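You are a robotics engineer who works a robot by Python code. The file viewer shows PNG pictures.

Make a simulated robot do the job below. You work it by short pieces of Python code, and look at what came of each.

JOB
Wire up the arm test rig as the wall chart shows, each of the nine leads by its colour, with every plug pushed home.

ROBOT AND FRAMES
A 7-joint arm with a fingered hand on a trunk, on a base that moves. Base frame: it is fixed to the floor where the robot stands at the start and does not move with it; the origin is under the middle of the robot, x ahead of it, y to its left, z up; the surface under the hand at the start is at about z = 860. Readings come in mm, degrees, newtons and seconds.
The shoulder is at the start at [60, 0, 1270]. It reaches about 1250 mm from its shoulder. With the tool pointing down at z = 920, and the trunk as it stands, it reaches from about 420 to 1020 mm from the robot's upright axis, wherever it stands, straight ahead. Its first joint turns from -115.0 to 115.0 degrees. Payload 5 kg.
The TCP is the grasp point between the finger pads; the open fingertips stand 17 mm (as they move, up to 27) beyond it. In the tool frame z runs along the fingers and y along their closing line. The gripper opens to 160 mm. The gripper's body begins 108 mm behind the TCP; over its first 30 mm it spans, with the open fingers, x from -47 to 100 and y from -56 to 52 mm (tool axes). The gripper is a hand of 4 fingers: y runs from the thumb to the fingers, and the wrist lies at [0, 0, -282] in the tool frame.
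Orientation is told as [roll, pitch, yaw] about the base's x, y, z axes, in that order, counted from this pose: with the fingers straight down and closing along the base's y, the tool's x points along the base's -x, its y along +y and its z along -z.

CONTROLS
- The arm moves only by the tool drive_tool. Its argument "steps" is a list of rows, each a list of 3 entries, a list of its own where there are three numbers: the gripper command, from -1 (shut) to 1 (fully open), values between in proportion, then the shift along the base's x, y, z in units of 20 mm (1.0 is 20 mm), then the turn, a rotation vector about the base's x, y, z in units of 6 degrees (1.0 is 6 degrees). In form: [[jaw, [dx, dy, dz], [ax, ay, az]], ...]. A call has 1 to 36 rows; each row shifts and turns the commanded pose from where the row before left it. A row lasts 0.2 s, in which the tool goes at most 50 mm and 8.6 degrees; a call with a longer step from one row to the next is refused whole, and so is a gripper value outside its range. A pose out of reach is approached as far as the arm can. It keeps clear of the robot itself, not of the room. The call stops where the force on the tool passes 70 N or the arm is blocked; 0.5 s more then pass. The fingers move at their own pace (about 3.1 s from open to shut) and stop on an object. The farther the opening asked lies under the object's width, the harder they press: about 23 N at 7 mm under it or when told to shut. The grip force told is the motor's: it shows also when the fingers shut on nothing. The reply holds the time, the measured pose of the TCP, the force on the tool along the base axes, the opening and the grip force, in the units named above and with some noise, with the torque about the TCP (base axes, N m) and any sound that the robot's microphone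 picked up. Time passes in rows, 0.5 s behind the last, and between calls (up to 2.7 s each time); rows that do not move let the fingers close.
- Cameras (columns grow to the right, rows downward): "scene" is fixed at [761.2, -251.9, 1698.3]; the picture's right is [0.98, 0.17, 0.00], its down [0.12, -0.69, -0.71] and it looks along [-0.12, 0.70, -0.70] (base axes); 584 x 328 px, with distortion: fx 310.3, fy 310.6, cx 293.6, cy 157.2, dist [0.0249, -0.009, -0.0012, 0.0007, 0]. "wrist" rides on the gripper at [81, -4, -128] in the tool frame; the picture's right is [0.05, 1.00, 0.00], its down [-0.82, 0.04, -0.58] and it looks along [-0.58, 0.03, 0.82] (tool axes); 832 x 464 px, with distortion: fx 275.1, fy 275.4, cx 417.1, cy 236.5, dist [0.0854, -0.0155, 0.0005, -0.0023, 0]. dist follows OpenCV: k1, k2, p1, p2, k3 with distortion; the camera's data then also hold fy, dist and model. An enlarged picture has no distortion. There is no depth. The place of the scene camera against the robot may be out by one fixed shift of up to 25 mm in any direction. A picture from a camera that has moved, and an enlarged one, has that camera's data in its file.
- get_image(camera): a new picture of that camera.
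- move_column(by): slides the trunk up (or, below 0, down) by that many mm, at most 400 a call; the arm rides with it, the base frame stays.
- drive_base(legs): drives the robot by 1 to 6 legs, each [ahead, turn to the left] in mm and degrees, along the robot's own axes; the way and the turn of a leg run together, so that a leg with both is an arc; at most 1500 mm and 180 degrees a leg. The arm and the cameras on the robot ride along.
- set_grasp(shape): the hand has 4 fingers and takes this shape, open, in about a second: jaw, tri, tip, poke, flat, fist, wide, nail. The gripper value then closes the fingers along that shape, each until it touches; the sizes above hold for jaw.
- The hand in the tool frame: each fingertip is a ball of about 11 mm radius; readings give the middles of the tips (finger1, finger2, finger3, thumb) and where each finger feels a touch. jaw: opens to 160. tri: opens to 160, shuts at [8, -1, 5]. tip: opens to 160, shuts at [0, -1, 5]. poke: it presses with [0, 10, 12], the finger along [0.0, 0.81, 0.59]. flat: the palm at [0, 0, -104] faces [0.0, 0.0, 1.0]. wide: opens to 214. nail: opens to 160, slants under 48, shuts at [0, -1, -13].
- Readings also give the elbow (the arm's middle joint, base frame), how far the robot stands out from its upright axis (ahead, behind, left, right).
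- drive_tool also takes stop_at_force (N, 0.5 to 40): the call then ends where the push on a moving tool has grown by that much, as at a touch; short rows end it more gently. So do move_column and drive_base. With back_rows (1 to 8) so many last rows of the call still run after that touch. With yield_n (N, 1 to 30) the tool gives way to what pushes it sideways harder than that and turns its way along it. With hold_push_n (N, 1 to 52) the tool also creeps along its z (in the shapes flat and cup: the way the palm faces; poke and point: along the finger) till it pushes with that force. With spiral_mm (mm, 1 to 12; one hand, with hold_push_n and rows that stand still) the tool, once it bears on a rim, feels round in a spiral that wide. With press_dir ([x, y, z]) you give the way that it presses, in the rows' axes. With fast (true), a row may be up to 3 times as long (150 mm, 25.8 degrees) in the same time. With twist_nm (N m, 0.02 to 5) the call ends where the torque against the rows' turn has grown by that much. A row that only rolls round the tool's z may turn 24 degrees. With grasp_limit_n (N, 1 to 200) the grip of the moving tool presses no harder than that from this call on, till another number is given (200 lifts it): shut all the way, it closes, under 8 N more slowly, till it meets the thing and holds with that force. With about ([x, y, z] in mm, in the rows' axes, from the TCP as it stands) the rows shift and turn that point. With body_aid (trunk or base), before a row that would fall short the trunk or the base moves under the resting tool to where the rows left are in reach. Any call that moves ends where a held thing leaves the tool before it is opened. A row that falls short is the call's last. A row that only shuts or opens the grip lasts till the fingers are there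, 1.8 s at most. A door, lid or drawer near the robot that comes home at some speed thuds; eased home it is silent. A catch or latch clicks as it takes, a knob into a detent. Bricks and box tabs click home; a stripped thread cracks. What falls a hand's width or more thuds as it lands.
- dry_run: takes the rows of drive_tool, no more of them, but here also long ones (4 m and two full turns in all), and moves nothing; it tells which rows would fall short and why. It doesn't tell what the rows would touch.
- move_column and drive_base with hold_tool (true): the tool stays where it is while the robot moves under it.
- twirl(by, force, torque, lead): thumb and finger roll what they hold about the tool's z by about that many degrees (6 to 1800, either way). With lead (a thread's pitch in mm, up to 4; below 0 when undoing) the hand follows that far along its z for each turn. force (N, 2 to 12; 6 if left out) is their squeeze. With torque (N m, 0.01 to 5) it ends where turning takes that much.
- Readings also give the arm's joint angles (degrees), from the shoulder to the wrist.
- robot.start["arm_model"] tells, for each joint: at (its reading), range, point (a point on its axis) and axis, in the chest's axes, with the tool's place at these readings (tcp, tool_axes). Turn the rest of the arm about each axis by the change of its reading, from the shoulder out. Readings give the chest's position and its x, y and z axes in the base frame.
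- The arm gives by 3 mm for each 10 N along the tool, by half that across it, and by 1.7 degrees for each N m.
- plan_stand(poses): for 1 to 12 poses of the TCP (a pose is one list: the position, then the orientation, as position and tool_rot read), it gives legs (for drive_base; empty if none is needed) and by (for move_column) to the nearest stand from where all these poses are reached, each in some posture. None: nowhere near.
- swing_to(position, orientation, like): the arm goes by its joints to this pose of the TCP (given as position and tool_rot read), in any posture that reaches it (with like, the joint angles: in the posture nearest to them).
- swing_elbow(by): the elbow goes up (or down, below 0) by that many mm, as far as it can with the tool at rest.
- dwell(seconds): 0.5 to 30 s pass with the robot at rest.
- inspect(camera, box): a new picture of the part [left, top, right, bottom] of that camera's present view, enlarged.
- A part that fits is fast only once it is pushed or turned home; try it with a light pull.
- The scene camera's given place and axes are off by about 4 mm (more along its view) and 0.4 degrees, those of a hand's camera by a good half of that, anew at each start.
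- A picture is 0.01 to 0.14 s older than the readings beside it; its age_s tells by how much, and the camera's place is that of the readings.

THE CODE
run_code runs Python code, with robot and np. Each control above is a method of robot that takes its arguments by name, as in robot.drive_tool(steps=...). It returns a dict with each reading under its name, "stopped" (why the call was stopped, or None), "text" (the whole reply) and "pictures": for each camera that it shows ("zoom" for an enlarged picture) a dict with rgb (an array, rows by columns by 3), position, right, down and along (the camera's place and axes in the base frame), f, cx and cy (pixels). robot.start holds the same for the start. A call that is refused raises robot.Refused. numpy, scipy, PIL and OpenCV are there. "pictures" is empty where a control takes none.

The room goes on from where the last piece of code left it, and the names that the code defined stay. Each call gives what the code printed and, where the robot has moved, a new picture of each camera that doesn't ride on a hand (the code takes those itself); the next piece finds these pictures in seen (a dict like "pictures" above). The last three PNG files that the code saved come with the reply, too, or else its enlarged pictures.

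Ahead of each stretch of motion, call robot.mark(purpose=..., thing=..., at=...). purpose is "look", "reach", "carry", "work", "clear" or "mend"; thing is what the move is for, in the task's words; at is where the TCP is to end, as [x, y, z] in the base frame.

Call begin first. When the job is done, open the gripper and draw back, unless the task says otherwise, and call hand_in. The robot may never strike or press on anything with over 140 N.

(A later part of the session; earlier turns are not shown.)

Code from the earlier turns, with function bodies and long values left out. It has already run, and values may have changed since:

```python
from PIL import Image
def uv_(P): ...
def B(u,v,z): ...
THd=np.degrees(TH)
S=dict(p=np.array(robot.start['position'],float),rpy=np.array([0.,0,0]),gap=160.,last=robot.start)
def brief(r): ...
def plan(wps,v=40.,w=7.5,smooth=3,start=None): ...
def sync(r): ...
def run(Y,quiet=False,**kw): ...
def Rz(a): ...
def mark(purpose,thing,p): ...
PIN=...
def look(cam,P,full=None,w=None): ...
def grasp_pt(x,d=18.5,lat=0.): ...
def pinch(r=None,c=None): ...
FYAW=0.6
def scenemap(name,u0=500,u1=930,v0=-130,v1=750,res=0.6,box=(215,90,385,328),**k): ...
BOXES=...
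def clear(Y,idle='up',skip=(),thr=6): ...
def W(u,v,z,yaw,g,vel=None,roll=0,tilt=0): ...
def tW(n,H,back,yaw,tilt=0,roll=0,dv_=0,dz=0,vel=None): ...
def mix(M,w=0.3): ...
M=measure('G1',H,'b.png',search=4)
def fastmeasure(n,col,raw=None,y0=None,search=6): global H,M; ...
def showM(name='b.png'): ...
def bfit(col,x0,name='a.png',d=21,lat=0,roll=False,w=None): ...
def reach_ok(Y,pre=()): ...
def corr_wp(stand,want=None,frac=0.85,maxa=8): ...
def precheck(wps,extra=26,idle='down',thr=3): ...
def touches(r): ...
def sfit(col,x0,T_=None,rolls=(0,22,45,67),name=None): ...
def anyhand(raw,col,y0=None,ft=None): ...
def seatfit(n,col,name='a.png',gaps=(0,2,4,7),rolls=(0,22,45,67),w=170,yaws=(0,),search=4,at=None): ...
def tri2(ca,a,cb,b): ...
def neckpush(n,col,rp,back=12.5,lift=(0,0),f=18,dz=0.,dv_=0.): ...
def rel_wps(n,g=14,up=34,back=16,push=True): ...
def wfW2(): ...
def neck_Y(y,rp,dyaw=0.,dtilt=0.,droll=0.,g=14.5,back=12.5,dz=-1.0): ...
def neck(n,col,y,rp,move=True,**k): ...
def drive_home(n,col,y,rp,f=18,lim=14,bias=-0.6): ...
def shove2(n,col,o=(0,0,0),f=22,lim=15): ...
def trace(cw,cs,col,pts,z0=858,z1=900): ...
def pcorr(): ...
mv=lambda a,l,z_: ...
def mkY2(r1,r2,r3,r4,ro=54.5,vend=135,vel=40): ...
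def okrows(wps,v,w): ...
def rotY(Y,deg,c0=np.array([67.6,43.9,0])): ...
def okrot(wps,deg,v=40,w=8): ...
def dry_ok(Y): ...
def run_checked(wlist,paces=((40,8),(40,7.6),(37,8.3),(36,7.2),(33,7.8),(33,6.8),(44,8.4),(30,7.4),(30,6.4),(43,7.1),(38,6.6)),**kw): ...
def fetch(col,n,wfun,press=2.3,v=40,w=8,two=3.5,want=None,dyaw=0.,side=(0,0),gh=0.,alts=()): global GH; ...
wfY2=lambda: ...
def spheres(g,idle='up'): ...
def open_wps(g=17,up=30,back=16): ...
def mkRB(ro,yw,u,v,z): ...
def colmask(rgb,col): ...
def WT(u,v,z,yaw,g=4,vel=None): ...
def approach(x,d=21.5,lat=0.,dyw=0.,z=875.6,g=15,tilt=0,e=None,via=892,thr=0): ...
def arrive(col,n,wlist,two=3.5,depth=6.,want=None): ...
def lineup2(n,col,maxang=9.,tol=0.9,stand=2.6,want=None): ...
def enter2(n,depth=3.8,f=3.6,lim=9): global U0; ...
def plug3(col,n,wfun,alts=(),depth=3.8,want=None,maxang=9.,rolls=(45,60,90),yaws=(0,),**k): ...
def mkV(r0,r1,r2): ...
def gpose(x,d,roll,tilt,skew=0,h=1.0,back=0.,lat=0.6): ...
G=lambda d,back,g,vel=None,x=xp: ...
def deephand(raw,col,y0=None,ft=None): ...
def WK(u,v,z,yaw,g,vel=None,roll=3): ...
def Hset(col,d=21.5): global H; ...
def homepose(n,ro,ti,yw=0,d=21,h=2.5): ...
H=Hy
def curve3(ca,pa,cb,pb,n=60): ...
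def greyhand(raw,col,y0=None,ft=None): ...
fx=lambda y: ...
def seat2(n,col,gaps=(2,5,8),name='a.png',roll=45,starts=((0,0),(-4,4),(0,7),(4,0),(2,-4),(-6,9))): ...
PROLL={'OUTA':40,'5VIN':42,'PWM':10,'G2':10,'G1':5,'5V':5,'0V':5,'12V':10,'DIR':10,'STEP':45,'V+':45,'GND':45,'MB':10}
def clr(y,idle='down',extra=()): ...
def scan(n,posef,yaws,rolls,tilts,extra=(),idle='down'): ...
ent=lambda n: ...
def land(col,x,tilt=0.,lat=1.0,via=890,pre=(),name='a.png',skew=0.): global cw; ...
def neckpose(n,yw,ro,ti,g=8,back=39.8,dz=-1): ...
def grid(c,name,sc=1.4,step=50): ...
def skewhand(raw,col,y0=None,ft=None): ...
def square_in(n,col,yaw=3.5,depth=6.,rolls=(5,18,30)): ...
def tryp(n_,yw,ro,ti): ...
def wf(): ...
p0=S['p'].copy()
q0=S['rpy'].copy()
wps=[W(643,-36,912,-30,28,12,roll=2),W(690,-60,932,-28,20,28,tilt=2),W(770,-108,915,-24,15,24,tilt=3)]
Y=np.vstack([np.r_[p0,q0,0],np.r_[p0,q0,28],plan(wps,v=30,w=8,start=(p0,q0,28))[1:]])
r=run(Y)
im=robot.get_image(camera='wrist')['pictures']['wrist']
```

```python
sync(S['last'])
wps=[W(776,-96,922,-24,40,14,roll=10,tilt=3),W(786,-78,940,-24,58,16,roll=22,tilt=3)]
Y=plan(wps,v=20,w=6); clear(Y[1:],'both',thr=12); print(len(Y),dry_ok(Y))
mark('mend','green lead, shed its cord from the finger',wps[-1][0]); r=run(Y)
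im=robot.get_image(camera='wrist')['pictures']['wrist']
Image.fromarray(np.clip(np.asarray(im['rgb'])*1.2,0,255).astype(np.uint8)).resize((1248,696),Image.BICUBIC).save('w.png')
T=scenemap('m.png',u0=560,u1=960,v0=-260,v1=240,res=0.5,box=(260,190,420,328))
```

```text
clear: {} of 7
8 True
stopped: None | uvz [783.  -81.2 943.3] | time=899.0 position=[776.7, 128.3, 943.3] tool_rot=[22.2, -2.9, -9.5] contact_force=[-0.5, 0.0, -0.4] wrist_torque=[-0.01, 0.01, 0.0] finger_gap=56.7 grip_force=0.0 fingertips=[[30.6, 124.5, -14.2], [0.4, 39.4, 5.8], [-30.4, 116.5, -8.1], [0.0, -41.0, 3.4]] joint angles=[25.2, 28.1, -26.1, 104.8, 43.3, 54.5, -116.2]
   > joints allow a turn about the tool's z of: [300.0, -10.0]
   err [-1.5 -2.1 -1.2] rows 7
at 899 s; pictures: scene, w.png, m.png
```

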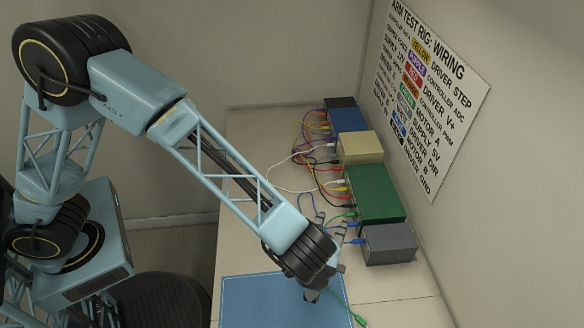

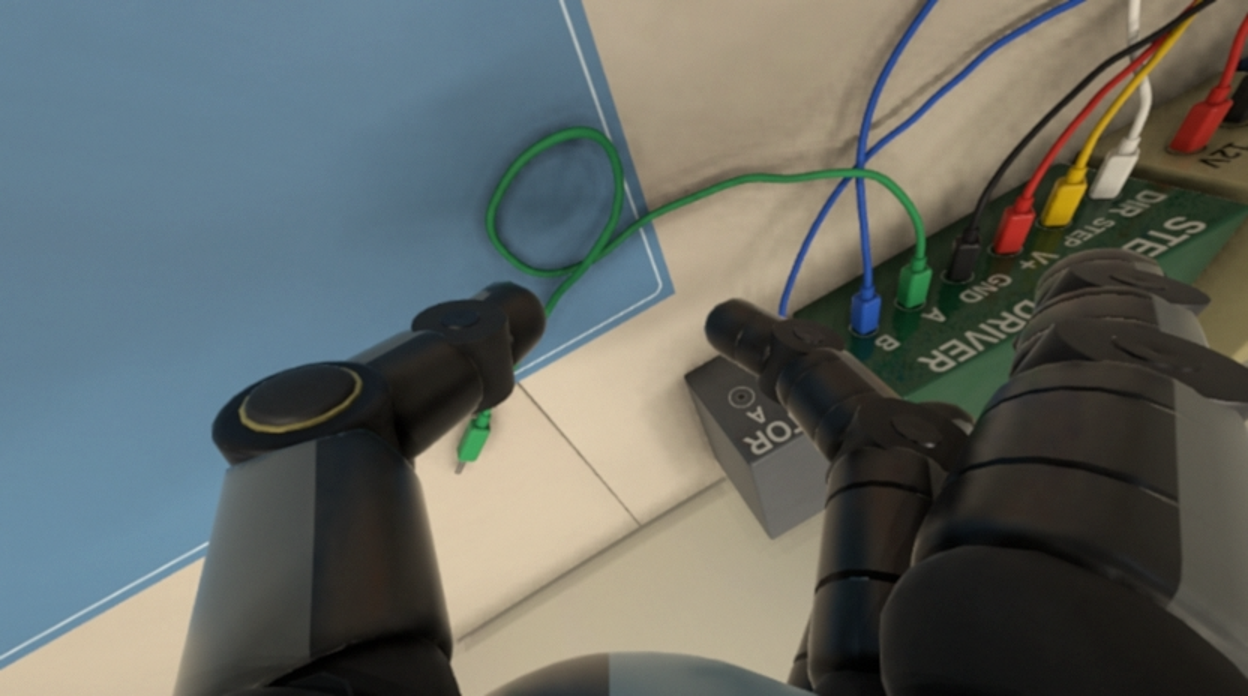

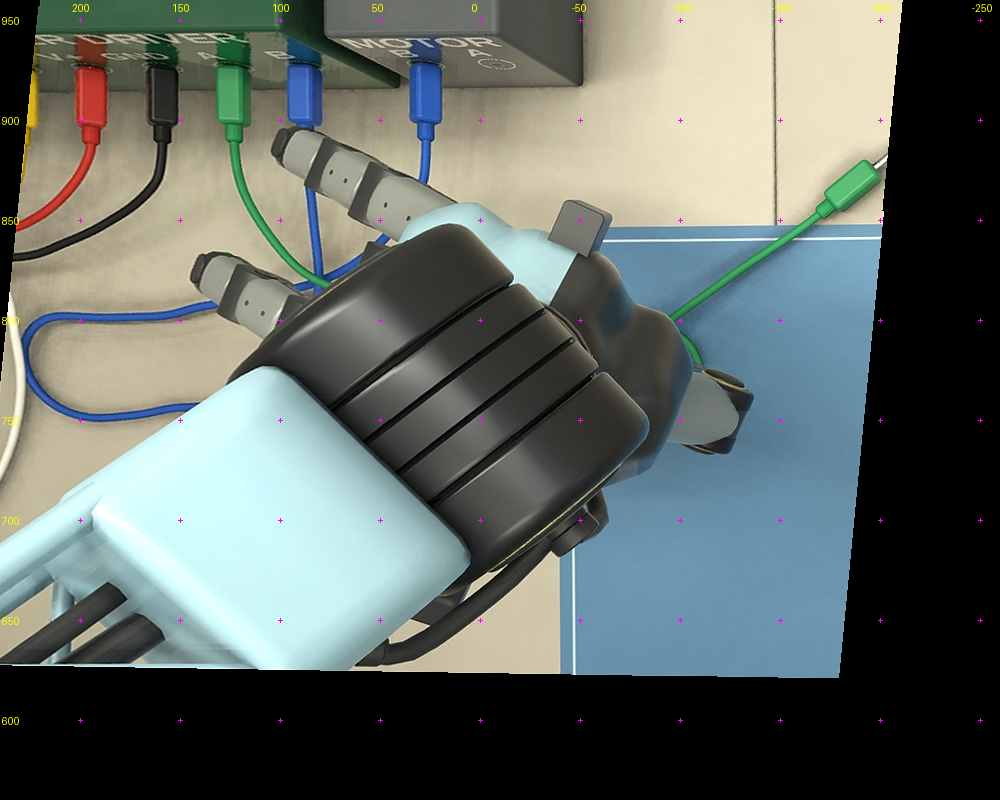

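```python
BOXES['motor']=(-51,32,946)
cs=look('scene',[866,-184,866],w=40); xs=sfit('green',[876,-196,-52],T_=[cs],name='b.png',rolls=(0,22,45))
g_=grasp_pt(xs,21.3)+[2,1]; yw=xs[3]+7.5
sync(S['last'])
w2=[W(815,-150,945,-34,35,roll=10,tilt=3),W(g_[0]-6,g_[1]-4,925,yw,15,22,tilt=3),W(g_[0],g_[1],903,yw,15,16,tilt=3)]
Y2=plan(w2,v=34,w=7); bad=clear(np.vstack([Y2,np.r_[Y2[-1,:2],879,Y2[-1,3:]]]),'both',thr=14)
if all(b[0]>3 for b in bad.values()) and reach_ok(np.vstack([Y2,np.r_[Y2[-1,:2],879,Y2[-1,3:]]])):
    mark('reach','green plug',w2[-1][0]); r=run(Y2)
    S['p']=np.array(r['position'])+[0,0,0.8]
    x,off,dy,cw=bfit('green',np.r_[xs[:2]+[2,1],866.2,xs[3],0,0],'a.png',d=21.5,roll=True,w=200)
    im=robot.get_image(camera='wrist')['pictures']['wrist']
    Image.fromarray(np.clip(np.asarray(im['rgb'])*1.2,0,255).astype(np.uint8)).resize((1248,696),Image.BICUBIC).save('w.png')
```

```text
scene fit green [ 8.750e+02 -1.959e+02  8.663e+02 -5.030e+01  0.000e+00  5.000e-01] [(0.31, 1), (0.21, 20), (0.29, 40)]
clear: {'motor': (4.4, 'idle', 9), 'bench': (-0.4, 'nail', 10)} of 11
at 899 s; pictures: b.png
```

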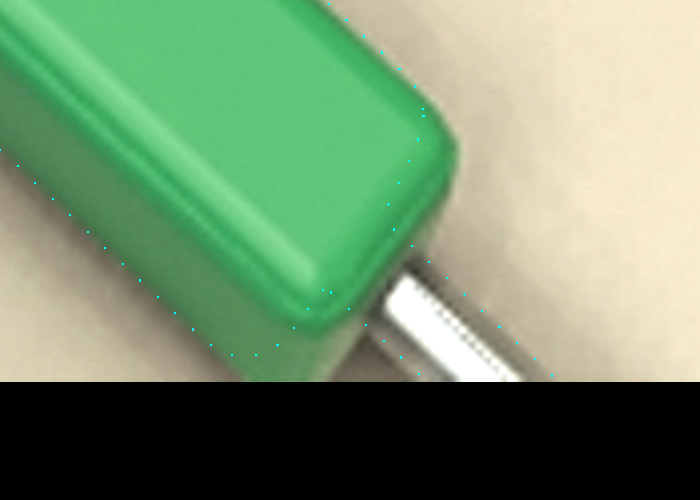

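```python
g_=grasp_pt(xs,21.3)+[1.5,-1.5]; yw=xs[3]+6
w2=[W(812,-155,945,-36,35,roll=10,tilt=3),W(g_[0]-6,g_[1]-4,925,yw,15,22,tilt=3),W(g_[0],g_[1],903,yw,15,16,tilt=3)]
Y2=plan(w2,v=34,w=7); bad=clear(Y2,'both',thr=14)
if all(b[0]>3 for b in bad.values()) and reach_ok(np.vstack([Y2,np.r_[Y2[-1,:2],879,Y2[-1,3:]]])):
    mark('reach','green plug',w2[-1][0]); r=run(Y2)
    S['p']=np.array(r['position'])+[0,0,0.8]
    x,off,dy,cw=bfit('green',np.r_[xs[:2]+[2,-1],866.2,xs[3],0,0],'a.png',d=21.5,roll=True,w=200)
    im=robot.get_image(camera='wrist')['pictures']['wrist']
    Image.fromarray(np.clip(np.asarray(im['rgb'])*1.2,0,255).astype(np.uint8)).resize((1248,696),Image.BICUBIC).save('w.png')
    T=scenemap('m.png',u0=600,u1=1000,v0=-260,v1=240,res=0.5,box=(260,190,420,328))
```

```text
clear: {'motor': (7.8, 'idle', 6)} of 10
stopped: None | uvz [ 864.8 -179.3  908.9] | time=901.2 position=[881.5, 55.3, 908.9] tool_rot=[-0.2, -3.1, -29.4] contact_force=[0.2, -0.3, -0.1] wrist_torque=[0.03, 0.0, -0.03] finger_gap=16.4 grip_force=0.0 fingertips=[[29.1, 122.1, -12.3], [0.3, 12.5, 3.0], [-29.7, 120.0, -10.6], [-0.1, -18.3, 1.9]] joint angles=[17.4, 44.5, -39.0, 84.4, 29.4, 58.8, -82.5]
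   > joints allow a turn about the tool's z of: [270.0, -70.0]
   err [1.6 2.1 1. ] rows 9
bench fit green [ 8.761e+02 -1.958e+02  8.655e+02 -5.070e+01  0.000e+00  8.000e-01] good 0.45 off [-2.2  0.7] = ahead/left [-1.9 -1.3] dyaw -6.0 pinch [ 864.7 -179.9  905.2]
at 901 s; pictures: scene, a.png, w.png, m.png
```

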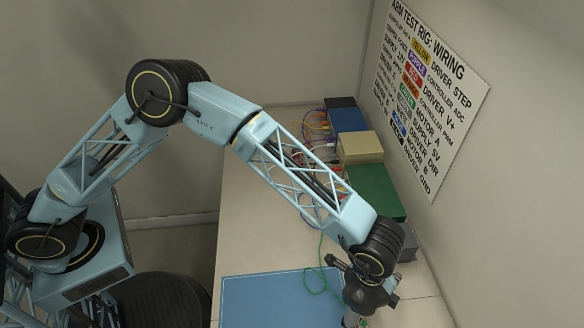

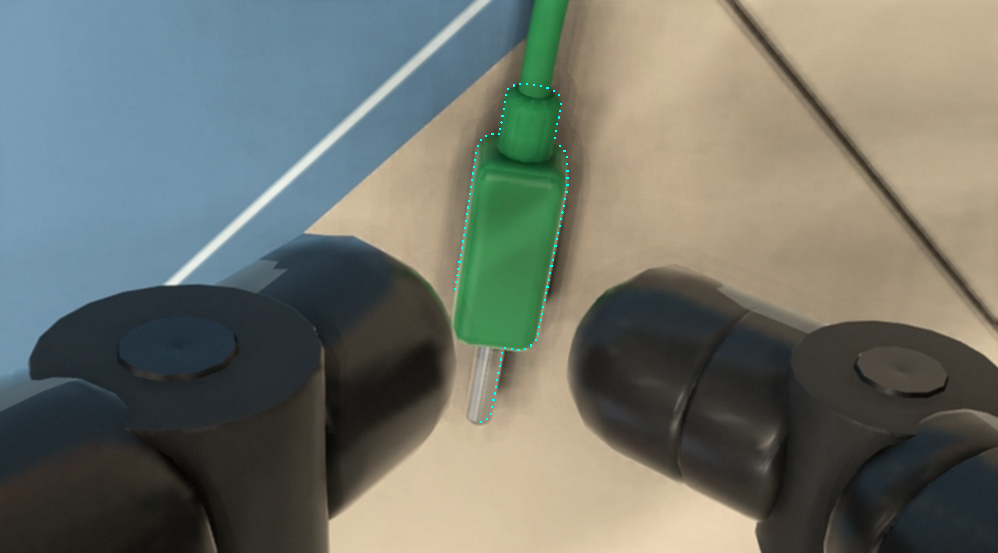

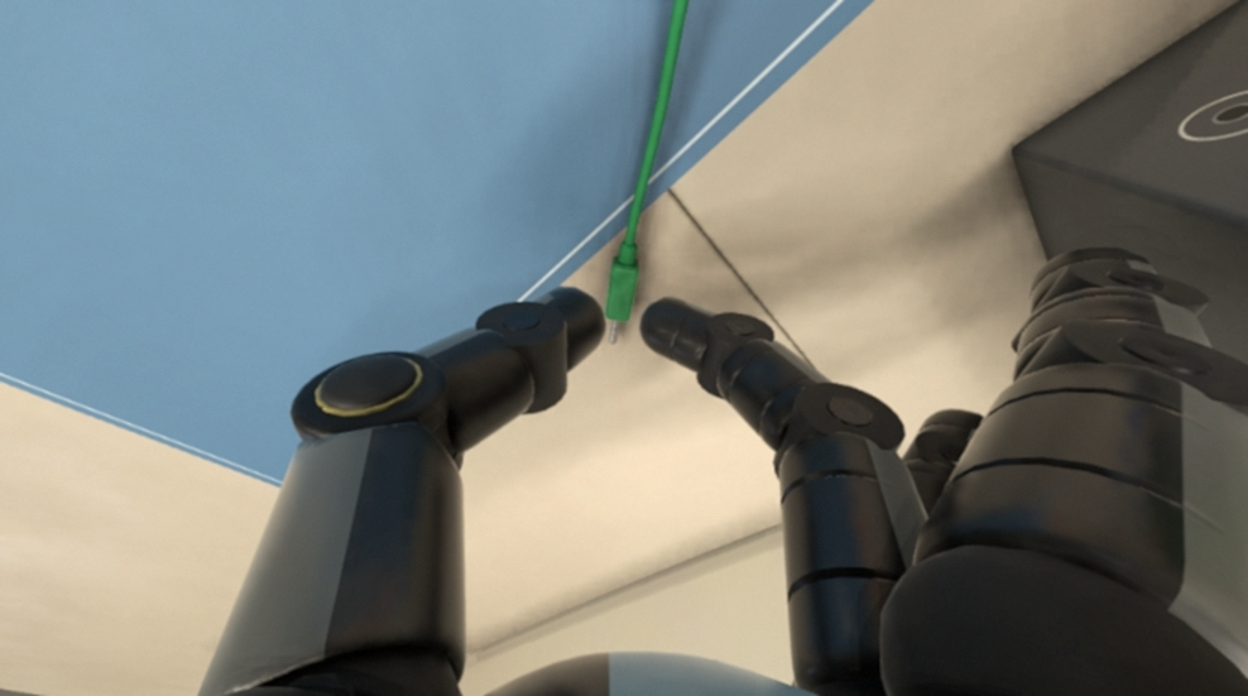

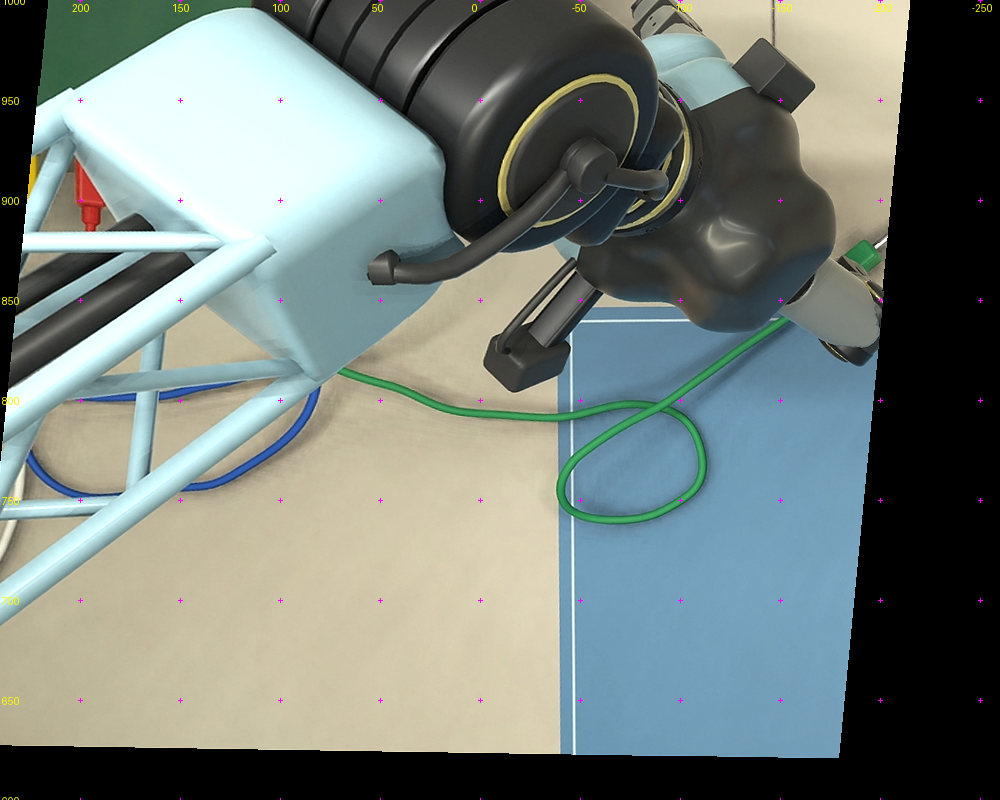

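```python
col,n='green','MA'
wps=approach(x,d=21.3,lat=1.0,dyw=6.5,z=878.5,tilt=3,via=892,g=18.5); mark('reach','green plug',wps[-1][0]+[0,0,-4])
p0=S['p'].copy(); q0=S['rpy'].copy(); Y=plan(wps,smooth=1,start=(p0,q0,18.5)); Y[0,6]=15
r=run(Y,quiet=True,grasp_limit_n=9); print(r['stopped'],touches(r),r['finger_gap'],r['fingertips'])
x,off,dy,cw=bfit(col,x,'b.png',d=21.3,lat=1.0,w=200); z=pinch(c=cw)[2]
if np.hypot(*off)<4 and not r['stopped'] and r['fingertips'][1][1]-r['fingertips'][3][1]>36:
    q=S['rpy'].copy()
    r=run(plan([(S['p']+B(off[0]*0.9,off[1]*0.9,-1.2),q,18.5,2.2),(S['p']+B(off[0]*0.9,off[1]*0.9,871-z),q,18.5,2.5)],smooth=1),stop_at_force=2.5)
    x,off,dy,cw=bfit(col,x,'a.png',d=21.3,lat=1.0,roll=True,w=200)
```

```text
None [None, None, None, None] 17.6 [[29.9, 124.9, -14.4], [-0.2, 20.4, 5.6], [-30.3, 124.5, -13.3], [0.2, -21.5, 4.3]]
bench fit green [ 8.761e+02 -1.948e+02  8.653e+02 -5.030e+01 -2.000e-01 -3.000e-01] good 0.39 off [0.6 1.5] = ahead/left [-0.8  1.4] dyaw -5.6 pinch [ 862.6 -179.3  878.2]
stopped: stopped in row 4: the force on the tool changed by as much as was asked; the commanded pose now lies on the row's line, as far along as the tool got | uvz [ 864.  -175.9  877.8] | time=903.9 position=[879.8, 58.3, 877.8] tool_rot=[-0.2, -3.1, -29.4] contact_force=[-0.5, 0.1, 0.8] wrist_torque=[-0.03, 0.04, 0.02] finger_gap=18.8 grip_force=0.0 fingertips=[[29.9, 124.9, -14.4], [-0.2, 20.4, 5.6], [-30.3, 124.5, -13.3], [0.0, -22.2, 3.8]] joint angles=[17.3, 46.1, -38.7, 85.8, 31.0, 56.3, -83.5]
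   > touch: [-, -, -, [8.2, -24.0, 19.5]]
   > joints allow a turn about the tool's z of: [280.0, -70.0]
   > stopped in row 4: the force on the tool changed by as much as was asked; the commanded pose now lies on the row's line, as far along as the tool got
   err [0. 0. 0.] rows 4
bench fit green [ 8.753e+02 -1.952e+02  8.652e+02 -5.040e+01 -3.000e-01 -5.000e-01] good 0.40 off [-0.2 -0.4] = ahead/left [ 0.2 -0.4] dyaw -5.6 pinch [ 862.7 -177.8  874.7]
at 904 s; pictures: scene, b.png, a.png
```

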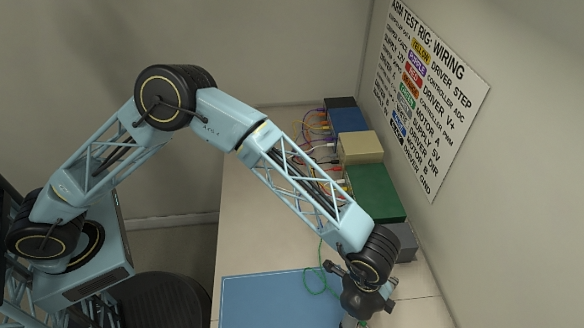

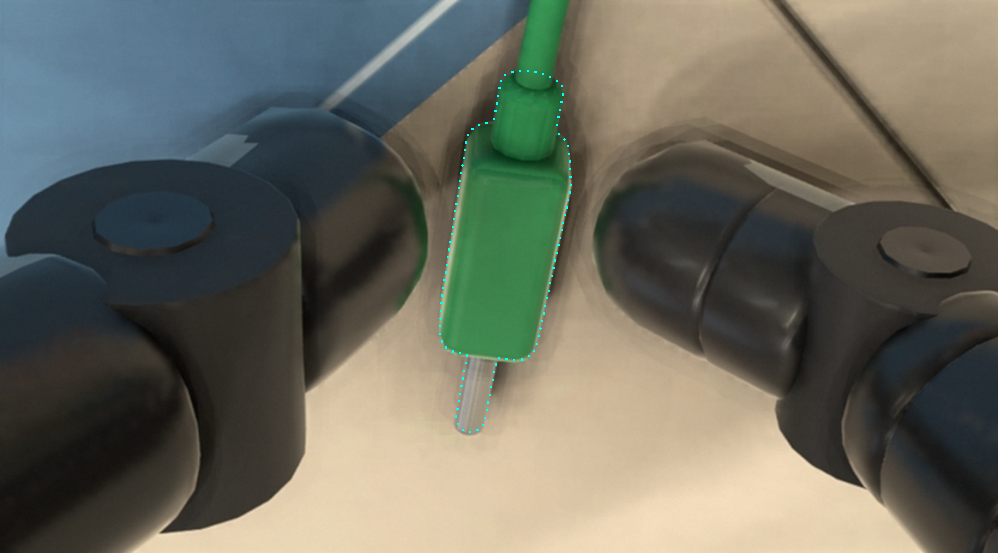

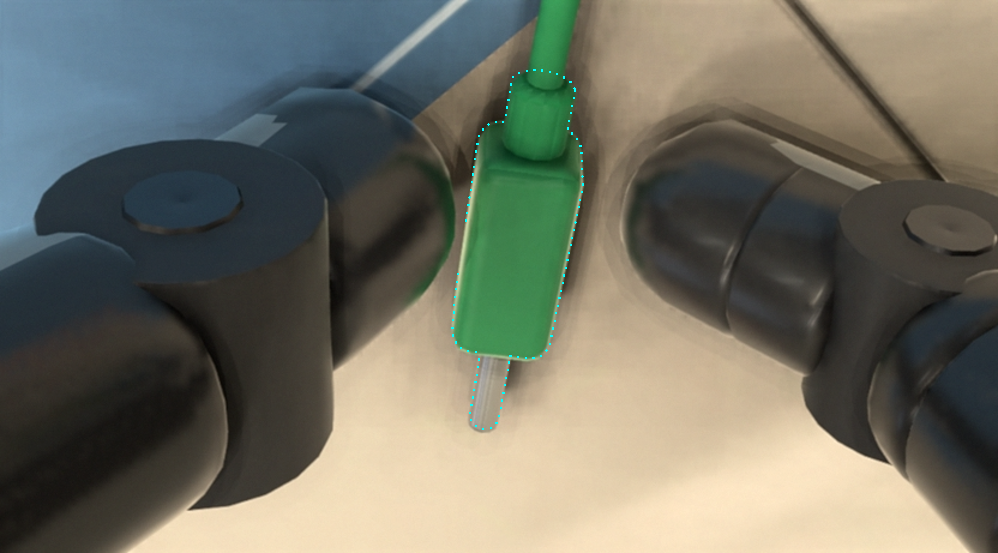

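```python
Hset('green',21.3); H['tip'][2]=-15.6; H['tip'][1]=-0.8-37*np.sin(np.radians(3.5)); SKEW=-3.5
def wf(): return [W(838,-165,908,-37,0,20,tilt=3),W(818,-128,920,-20,0,22,tilt=3,roll=2),W(822,-75,925,-1,0,22,tilt=3,roll=7),tW(n,H,32,7.5,4.5,11,dz=14,dv_=-8,vel=20),tW(n,H,12,7.5,4.5,11,dz=4,vel=14),tW(n,H,7,7.5,4.5,11,vel=6)]
print(precheck(wf()))
Y=plan(wf(),v=40,w=8,start=(S['p']+[0,0,18],S['rpy'],0.))
for y_ in Y: print(uv_(y_[:3]).round(0),round(y_[5]-THd),clr(np.r_[y_[:6],11],'down')[:3])
print(clr(np.r_[Y[-1,:3]+B(13.5,0,0),Y[-1,3:6],11],'down')[:4])
```

```text
clear: {} of 14
15 rows
True
[ 864. -176.  896.] -45 [(16.1, 'bench', 'nail'), (26.2, 'motor', 'idle'), (77.1, 'plug MB', 'idle')]
[ 859. -174.  899.] -43 [(19.3, 'bench', 'nail'), (25.5, 'motor', 'idle'), (73.9, 'plug MB', 'idle')]
[ 850. -169.  905.] -40 [(25.3, 'bench', 'nail'), (28.6, 'motor', 'idle'), (67.1, 'plug MB', 'idle')]
[ 837. -159.  913.] -35 [(33.0, 'bench', 'nail'), (35.0, 'motor', 'idle'), (58.0, 'plug MB', 'idle')]
[ 827. -145.  919.] -28 [(20.1, 'motor', 'idle'), (39.2, 'bench', 'nail'), (53.4, 'plug MB', 'idle')]
[ 821. -128.  924.] -21 [(23.9, 'motor', 'idle'), (42.7, 'plug MB', 'idle'), (43.0, 'bench', 'nail')]
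[ 819. -109.  927.] -13 [(28.6, 'plug MB', 'idle'), (36.3, 'motor', 'idle'), (45.5, 'bench', 'nail')]
[822. -89. 928.] -6 [(24.7, 'plug MB', 'idle'), (44.2, 'motor', 'idle'), (46.5, 'bench', 'nail')]
[828. -71. 929.] -1 [(31.8, 'plug MB', 'idle'), (46.2, 'plug B', 'idle'), (46.4, 'bench', 'nail')]
[837. -55. 928.] 4 [(36.6, 'plug B', 'idle'), (41.4, 'plug MB', 'idle'), (45.4, 'bench', 'nail')]
[847. -43. 926.] 6 [(28.7, 'plug B', 'idle'), (39.0, 'plug MB', 'nail'), (39.1, 'driver', 'idle')]
[858. -35. 922.] 7 [(21.9, 'plug B', 'idle'), (25.3, 'plug MB', 'nail'), (30.5, 'driver', 'idle')]
[867. -32. 917.] 7 [(15.0, 'plug B', 'idle'), (16.8, 'plug MB', 'nail'), (22.1, 'driver', 'idle')]
[871. -31. 914.] 7 [(11.1, 'plug B', 'idle'), (13.3, 'plug MB', 'nail'), (17.3, 'driver', 'idle')]
[873. -31. 913.] 7 [(9.8, 'plug B', 'idle'), (12.9, 'plug MB', 'nail'), (15.8, 'driver', 'idle')]
[(2.3, 'driver', 'idle'), (7.9, 'plug MB', 'finger'), (9.8, 'plug B', 'idle'), (16.4, 'motor', 'thumb')]
at 904 s; pictures: scene
```

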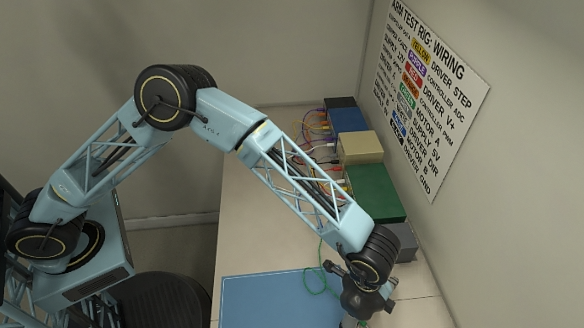

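```python
fasthand=skewhand
ok=fetch(col,n,wf,press=3.3,two=99,dyaw=1.2,side=(-0.2,-0.3))
print(ok); brief(S['last'])
if 'h' in H: showM('b.png')
im=robot.get_image(camera='wrist')['pictures']['wrist']
Image.fromarray(np.clip(np.asarray(im['rgb'])*1.2,0,255).astype(np.uint8)).resize((1248,696),Image.BICUBIC).save('w.png')
```

```text
lifted: t 906.2 stopped None gap 14.5 grip 8.7 [[30.2, 93.6, 5.2], [-0.1, 13.1, 5.0], [-29.4, 97.7, 2.3], [0.0, -18.2, 2.9]] [None, [1.1, 3.7, 6.1], None, [0.1, -8.3, 5.8]]
pace 40 8 14
carried: t 909.4 stopped None gap 14.5 grip 8.6 force [0.  0.9 0.3] [None, [-0.2, 4.2, 5.9], None, [-0.3, -8.6, 5.4]] [[30.2, 93.6, 5.2], [-0.1, 13.1, 5.0], [-29.7, 96.6, 3.3], [0.0, -18.2, 2.9]]
in hand: d 20.6 lat -1.51 yaw -2.8 pitch -5.3 z -13.2 roll 3.8 good [0.37, 0.37, 0.37, 0.36, 0.37] tip [ 35.9  -3.3 -16.6]
ring [918.1 -26.4 900.4] R 7.71 score 85 | by ring [ 9.4  -1.03  3.15] by plane [ 9.8  -0.9   2.77] | axis yaw 5.0 pitch -1.1 | 0.56s
True
stopped: None | uvz [870.9 -29.9 910.5] | time=909.4 position=[847.9, 201.0, 910.5] tool_rot=[11.2, -4.7, 22.6] contact_force=[-0.2, 0.9, 0.3] wrist_torque=[0.0, 0.0, 0.0] finger_gap=14.5 grip_force=8.6 fingertips=[[30.2, 93.6, 5.2], [-0.1, 13.1, 5.0], [-29.7, 96.6, 3.3], [0.0, -18.2, 2.9]] joint angles=[21.9, 38.5, -20.7, 88.0, 29.5, 58.6, -127.3]
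   > touch: [-, [-0.2, 4.2, 5.9], -, [-0.3, -8.6, 5.4]]
   > joints allow a turn about the tool's z of: [320.0, -40.0]
at 909 s; pictures: scene, b.png, w.png
```

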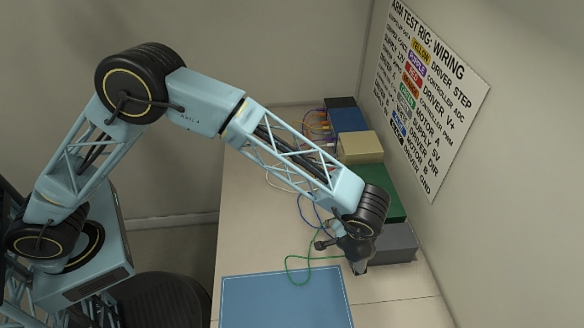

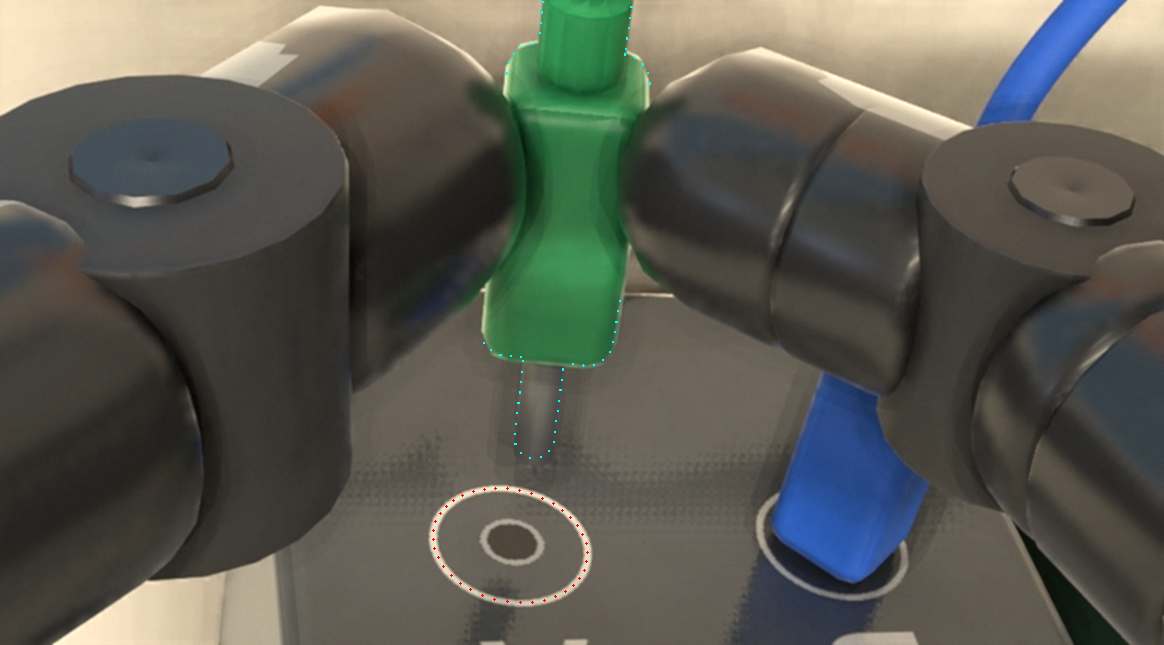

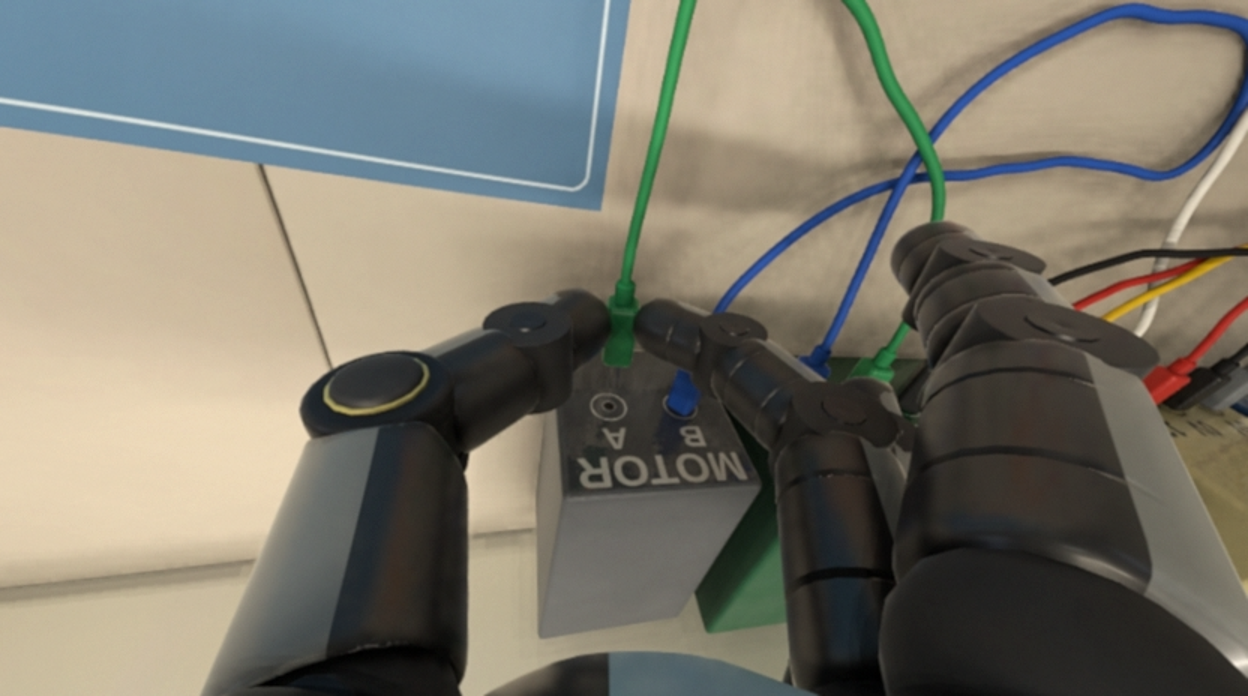

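```python
PROLL['MB']=42
y,rp=square_in(n,col,4.9,6.2)
```

```text
[11.  -4.4 22.5] [888.8 -31.9 916.1] [(-0.1, 'driver', 'idle'), (9.4, 'plug MB', 'nail'), (12.7, 'plug B', 'idle'), (14.1, 'motor', 'thumb')]
TOO TIGHT
at 909 s; pictures: none, as the robot has not moved
```

```python
def square_in(n,col,yaw=3.5,depth=6.,rolls=(5,18,30)):
    want=Rz(FYAW+yaw)@np.array([1,0,0.]); p,q=corr_wp(3.0,want,frac=1.0); eo=np.array(S['last']['position'])-S['p']
    ye=np.r_[p+eo+B(3+depth,0,0),q,11]; c_=clr(ye,'down'); print(q.round(1),uv_(ye[:3]).round(1),c_[:4])
    if c_[0][0]<0.5: print('TOO TIGHT'); return None,None
    r=run(plan([(p,q,0)],v=4.0,w=4,smooth=1),quiet=True)
    ok=(not r['stopped']) and fastmeasure(n,col,y0=H['y'],search=4); e=mix(M)
    if ok and not(np.hypot(e[1],e[2])<1.4 and e[0]<5.5):
        r=run(plan([(S['p']+B(max(0,e[0]-2.8),e[1]*0.75,e[2]*0.75),S['rpy'],0)],v=4.0,w=4,smooth=1),quiet=True); ok=(not r['stopped']) and fastmeasure(n,col,y0=H['y'],search=4); e=mix(M)
    if ok and np.hypot(e[1],e[2])<1.6 and e[0]<5.5: enter2(n,depth,f=3.8)
    else: print('NOT ENTERED')
    showM('b.png'); brief(S['last']); L=PIN[col][0]
    return seatfit(n,col,gaps=(L-7,L-5,L-3,L-1),rolls=rolls,yaws=(0,4),search=5)
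y,rp=square_in(n,col,4.9,6.2)
```

```text
[11.  -4.4 22.5] [886.8 -30.8 913.4] [(2.0, 'driver', 'idle'), (8.1, 'plug MB', 'finger'), (9.9, 'plug B', 'idle'), (16.1, 'motor', 'thumb')]
in hand: d 20.6 lat -1.50 yaw -2.7 pitch -5.2 z -13.2 roll 3.7 good [0.37] tip [ 35.9  -3.2 -16.5]
ring [918.1 -26.2 902.9] R 7.62 score 67 | by ring [2.98 0.74 1.06] by plane [1.75 0.3  2.3 ] | axis yaw 5.1 pitch -0.9 | 0.16s
in hand: d 20.6 lat -1.53 yaw -2.8 pitch -5.2 z -13.2 roll 2.7 good [0.36] tip [ 35.8  -3.3 -16.5]
ring [918.1 -25.5 900.4] R 7.74 score 64 | by ring [2.4  1.02 0.6 ] by plane [ 3.1   1.28 -0.12] | axis yaw 5.0 pitch -1.0 | 0.12s
enter: t 912.8 stopped stopped in row 6: the force on the tool changed by as much a depth 2.7 force [-2.5  0.3 -0.3] torque [0.02, 0.01, -0.01] gap 14.4
stopped: stopped in row 6: the force on the tool changed by as much as was asked; the commanded pose now lies on the row's line, as far along as the tool got | uvz [885.4 -30.5 916.8] | time=912.8 position=[862.1, 204.2, 916.8] tool_rot=[11.3, -4.6, 22.6] contact_force=[-2.5, -0.4, -0.3] wrist_torque=[0.02, 0.01, -0.01] finger_gap=14.4 grip_force=9.3 fingertips=[[30.2, 93.6, 5.2], [-0.1, 13.1, 5.0], [-29.7, 96.6, 3.3], [0.0, -18.2, 2.9]] joint angles=[22.2, 39.8, -20.5, 85.1, 29.3, 60.1, -126.4]
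   > touch: [-, [1.0, 4.4, 5.8], -, [-0.3, -8.0, 6.2]]
   > joints allow a turn about the tool's z of: [320.0, -30.0]
   > stopped in row 6: the force on the tool changed by as much as was asked; the commanded pose now lies on the row's line, as far along as the tool got
seat MA ring [918.1 -26.4 900.4] 59 | gap 10.9 yaw 4.3 pitch -0.1 roll 13 good 0.39 | rear - pinch [ -5.9   0.3 -10.8]
at 913 s; pictures: scene, b.png, a.png
```

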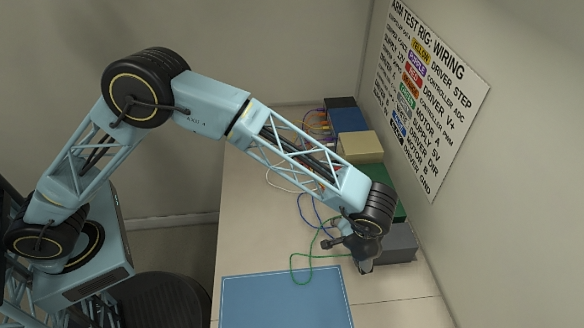

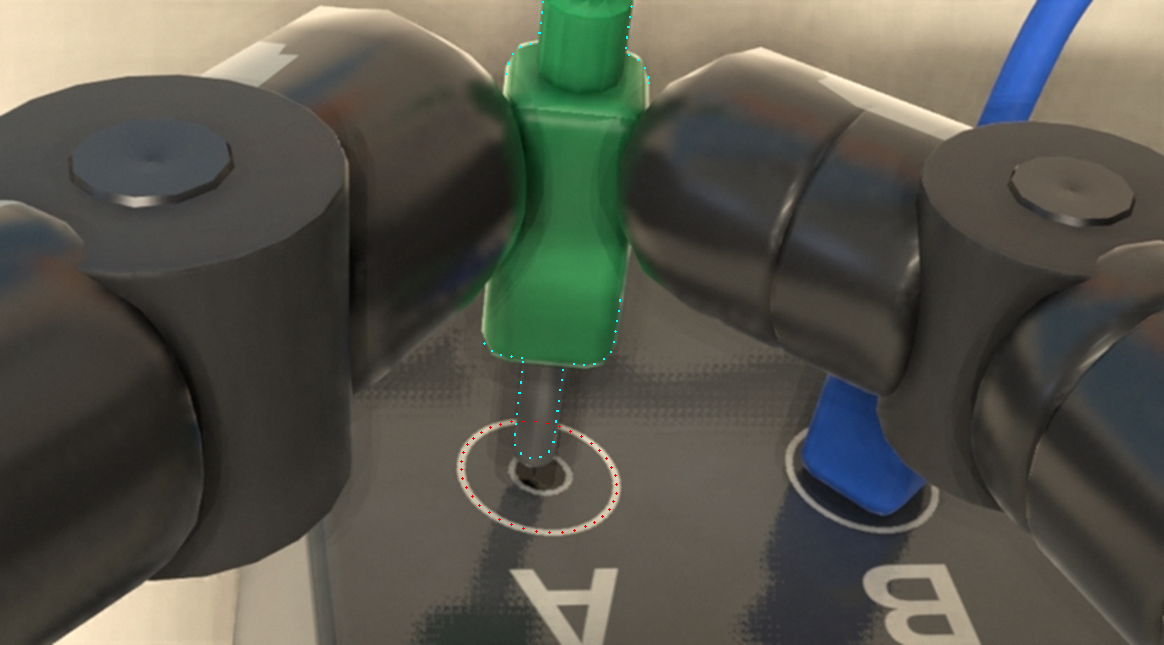

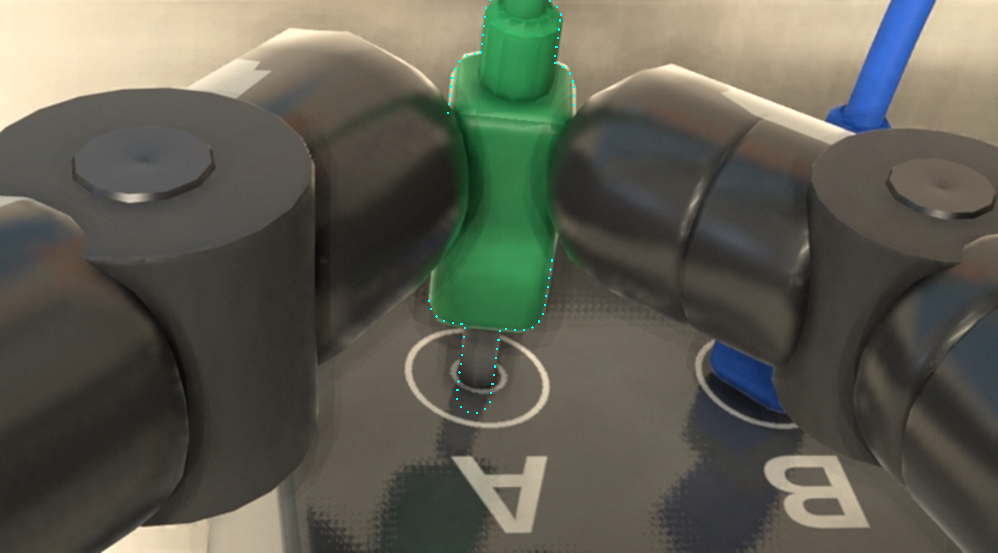

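```python
for k in range(3): fastmeasure(n,col,y0=H['y'],search=4)
showM('b.png')
```

```text
in hand: d 20.2 lat -1.52 yaw -3.3 pitch -8.0 z -13.2 roll 3.0 good [0.4] tip [ 35.   -3.5 -18.2]
ring [918.1 -26.4 900.4] R 7.74 score 54 | by ring [-4.3  -0.29  0.8 ] by plane [-3.65 -0.04  0.07] | axis yaw 5.0 pitch -3.8 | 0.18s
in hand: d 20.2 lat -1.53 yaw -3.3 pitch -7.9 z -13.2 roll 2.7 good [0.4] tip [ 35.   -3.5 -18.1]
ring [918.1 -26.4 900.4] R 7.74 score 55 | by ring [-4.29 -0.28  0.74] by plane [-3.63 -0.03  0.02] | axis yaw 5.0 pitch -3.7 | 0.10s
in hand: d 20.2 lat -1.51 yaw -3.2 pitch -7.9 z -13.2 roll 3.4 good [0.4] tip [ 35.   -3.5 -18.2]
ring [918.1 -26.4 900.4] R 7.74 score 55 | by ring [-4.31 -0.31  0.79] by plane [-3.65 -0.07  0.07] | axis yaw 5.1 pitch -3.8 | 0.14s
at 913 s; pictures: b.png
```

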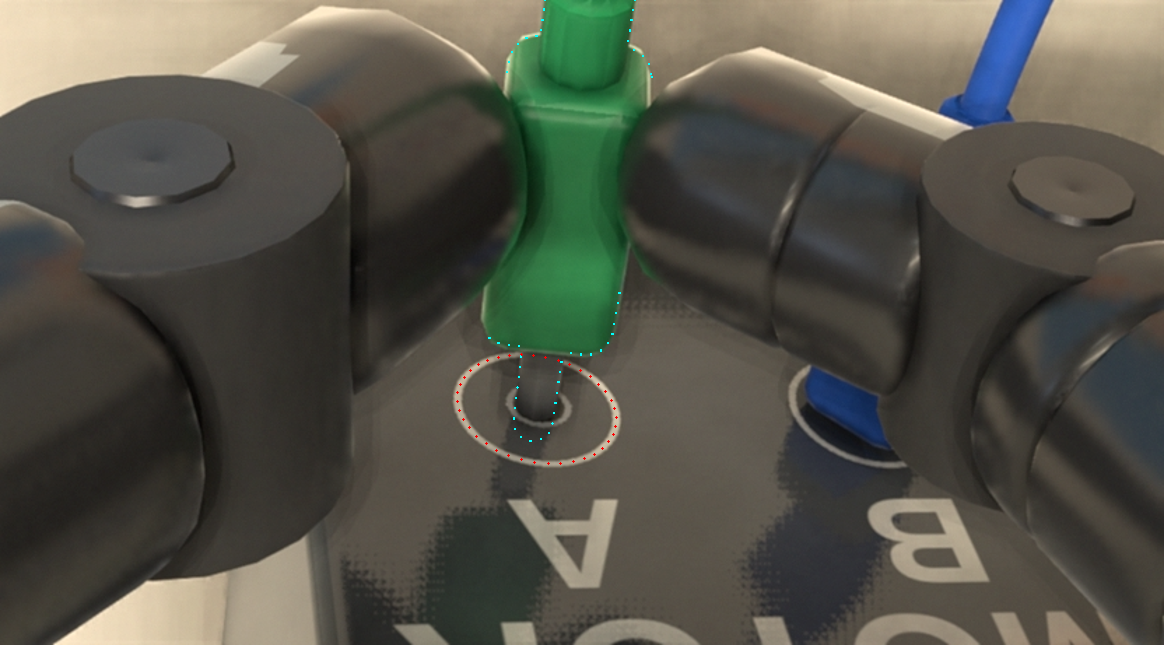

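```python
p0=S['p'].copy(); q0=S['rpy'].copy()
r=run(plan([(p0+B(0.2,0.8,-1.7),q0,0,2.0),(p0+B(2.0,1.0,-2.0),q0,0,1.3)],smooth=1),stop_at_force=3.2,grasp_limit_n=9)
fastmeasure(n,col,y0=H['y'],search=4); showM('b.png')
y,rp=seatfit(n,col,gaps=(8,10,12),rolls=(5,15,25),yaws=(0,4),search=5)
```

```text
stopped: None | uvz [886.3 -29.1 913.8] | time=913.6 position=[862.6, 205.8, 913.8] tool_rot=[11.3, -4.6, 22.6] contact_force=[-3.2, -1.0, 0.6] wrist_torque=[-0.01, 0.01, -0.03] finger_gap=14.4 grip_force=8.7 fingertips=[[30.2, 93.6, 5.2], [-0.1, 13.1, 5.0], [-29.7, 96.6, 3.3], [0.0, -18.2, 2.9]] joint angles=[22.2, 39.9, -20.4, 85.0, 29.3, 60.0, -126.4]
   > touch: [-, [0.5, 5.1, 5.7], -, [-0.2, -7.7, 5.6]]
   > joints allow a turn about the tool's z of: [320.0, -30.0]
   err [-1.2  0.1 -1. ] rows 3
in hand: d 20.2 lat -1.50 yaw -3.6 pitch -5.0 z -13.2 roll 3.8 good [0.39] tip [ 35.5  -3.7 -16.4]
ring [918.1 -25.3 898.6] R 7.80 score 55 | by ring [-4.98 -0.36  0.79] by plane [-3.36  0.25 -0.98] | axis yaw 4.2 pitch -1.0 | 0.17s
seat MA ring [918.1 -25.3 898.6] 56 | gap 11.5 yaw 4.3 pitch 0.3 roll 16 good 0.38 | rear - pinch [ -5.8   0.2 -10.2]
at 914 s; pictures: scene, b.png, a.png
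```

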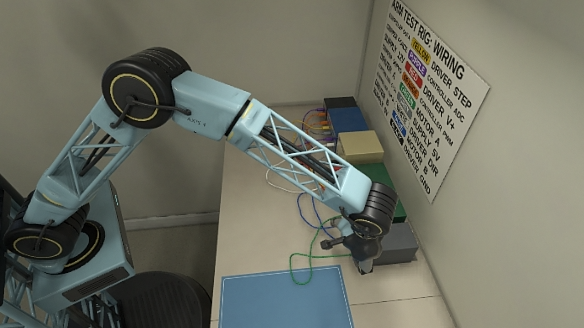

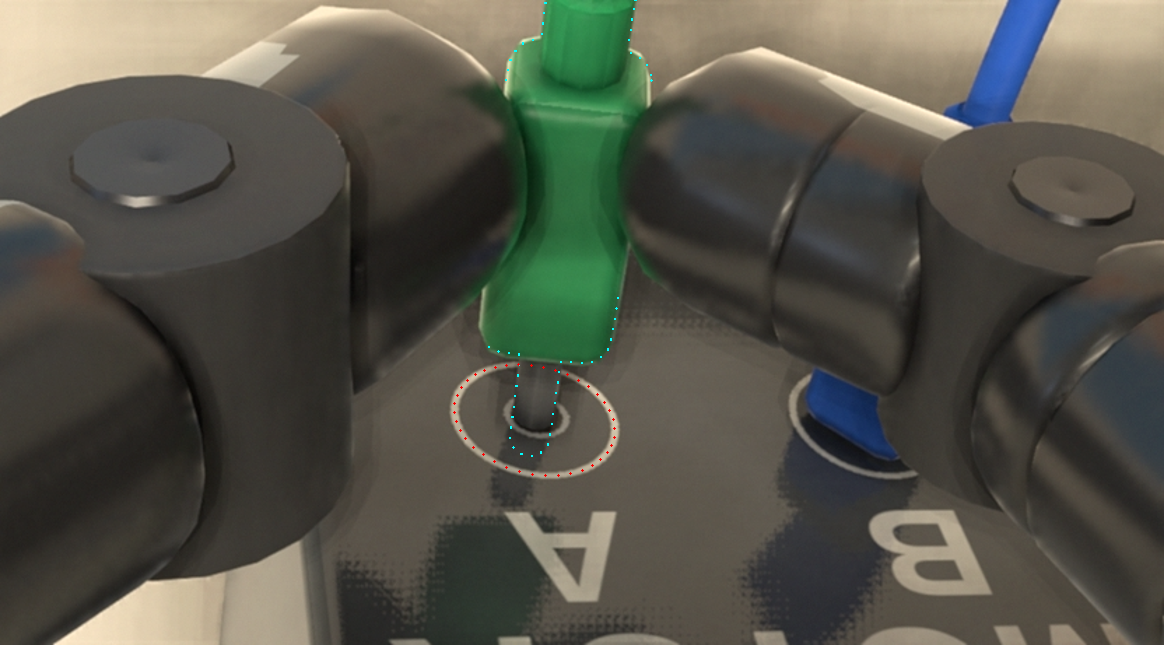

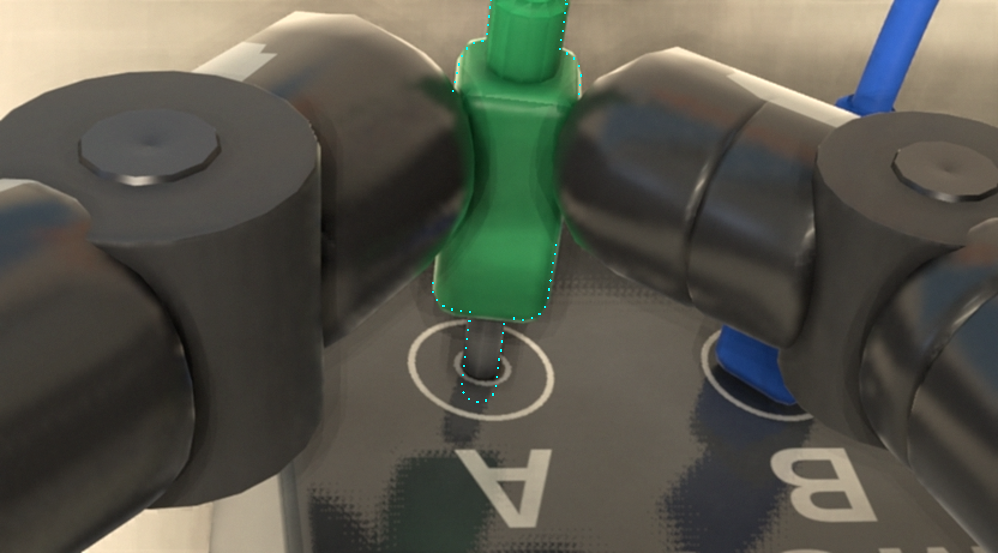

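```python
fasthand=anyhand
S['p']=np.array(S['last']['position'])+B(0.6,0,0)
y,rp=neck(n,col,y,rp,dyaw=-0.5,droll=2.5,dtilt=0.5,g=18.5)
y2,rp2=seat2(n,col,gaps=(9,12),roll=y[5],starts=((0,0),(4,2),(8,4),(2,6),(-3,3)),name='b.png')
brief(S['last'])
```

```text
clear: {'driver': (2.0, 'idle', 0), 'plug MB': (3.2, 'finger', 0), 'plug B': (4.4, 'idle', 8)} of 9
behind 917.9 None [None, None, None, [-10.5, -6.4, 5.8]] [ 0.1 -0.9  0.2]
seat MA ring [918.1 -26.6 901.1] 56 | gap 13.1 yaw 3.2 pitch -0.1 roll 13 good 0.44 | rear - pinch [ 6.8 -0.5  1.9]
[([12.9, -0.0, -0.0, 2.9, 0.7, 14.1], 0.4), ([13.4, -0.0, -0.1, 3.4, -0.8, 14.4], 0.4), ([9.7, 0.1, 0.0, -0.4, 11.0, 10.5], 0.4), ([9.1, 0.0, -0.0, 0.3, 8.2, 10.7], 0.33)]
ring [918.1 -26.6 901.1] pinch [871.  -28.7 899.2] rear-pinch [ 7.  -0.2  1.4]
stopped: None | uvz [870.8 -27.9 903.1] | time=917.9 position=[847.3, 202.9, 903.1] tool_rot=[13.4, -5.3, 21.8] contact_force=[0.3, -0.8, 0.2] wrist_torque=[-0.03, 0.02, -0.07] finger_gap=0.0 grip_force=5.4 fingertips=[[30.7, 121.8, -12.7], [0.4, 12.5, 7.4], [-30.0, 119.8, -9.8], [-0.5, -13.1, 5.6]] joint angles=[23.8, 38.7, -19.0, 88.6, 31.2, 58.2, -128.5]
   > mean force: [-0.04, -0.31, 0.06]
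   > touch: [-, -, -, [-10.5, -6.4, 5.8]]
   > joints allow a turn about the tool's z of: [320.0, -20.0]
at 918 s; pictures: scene, a.png, b.png
```

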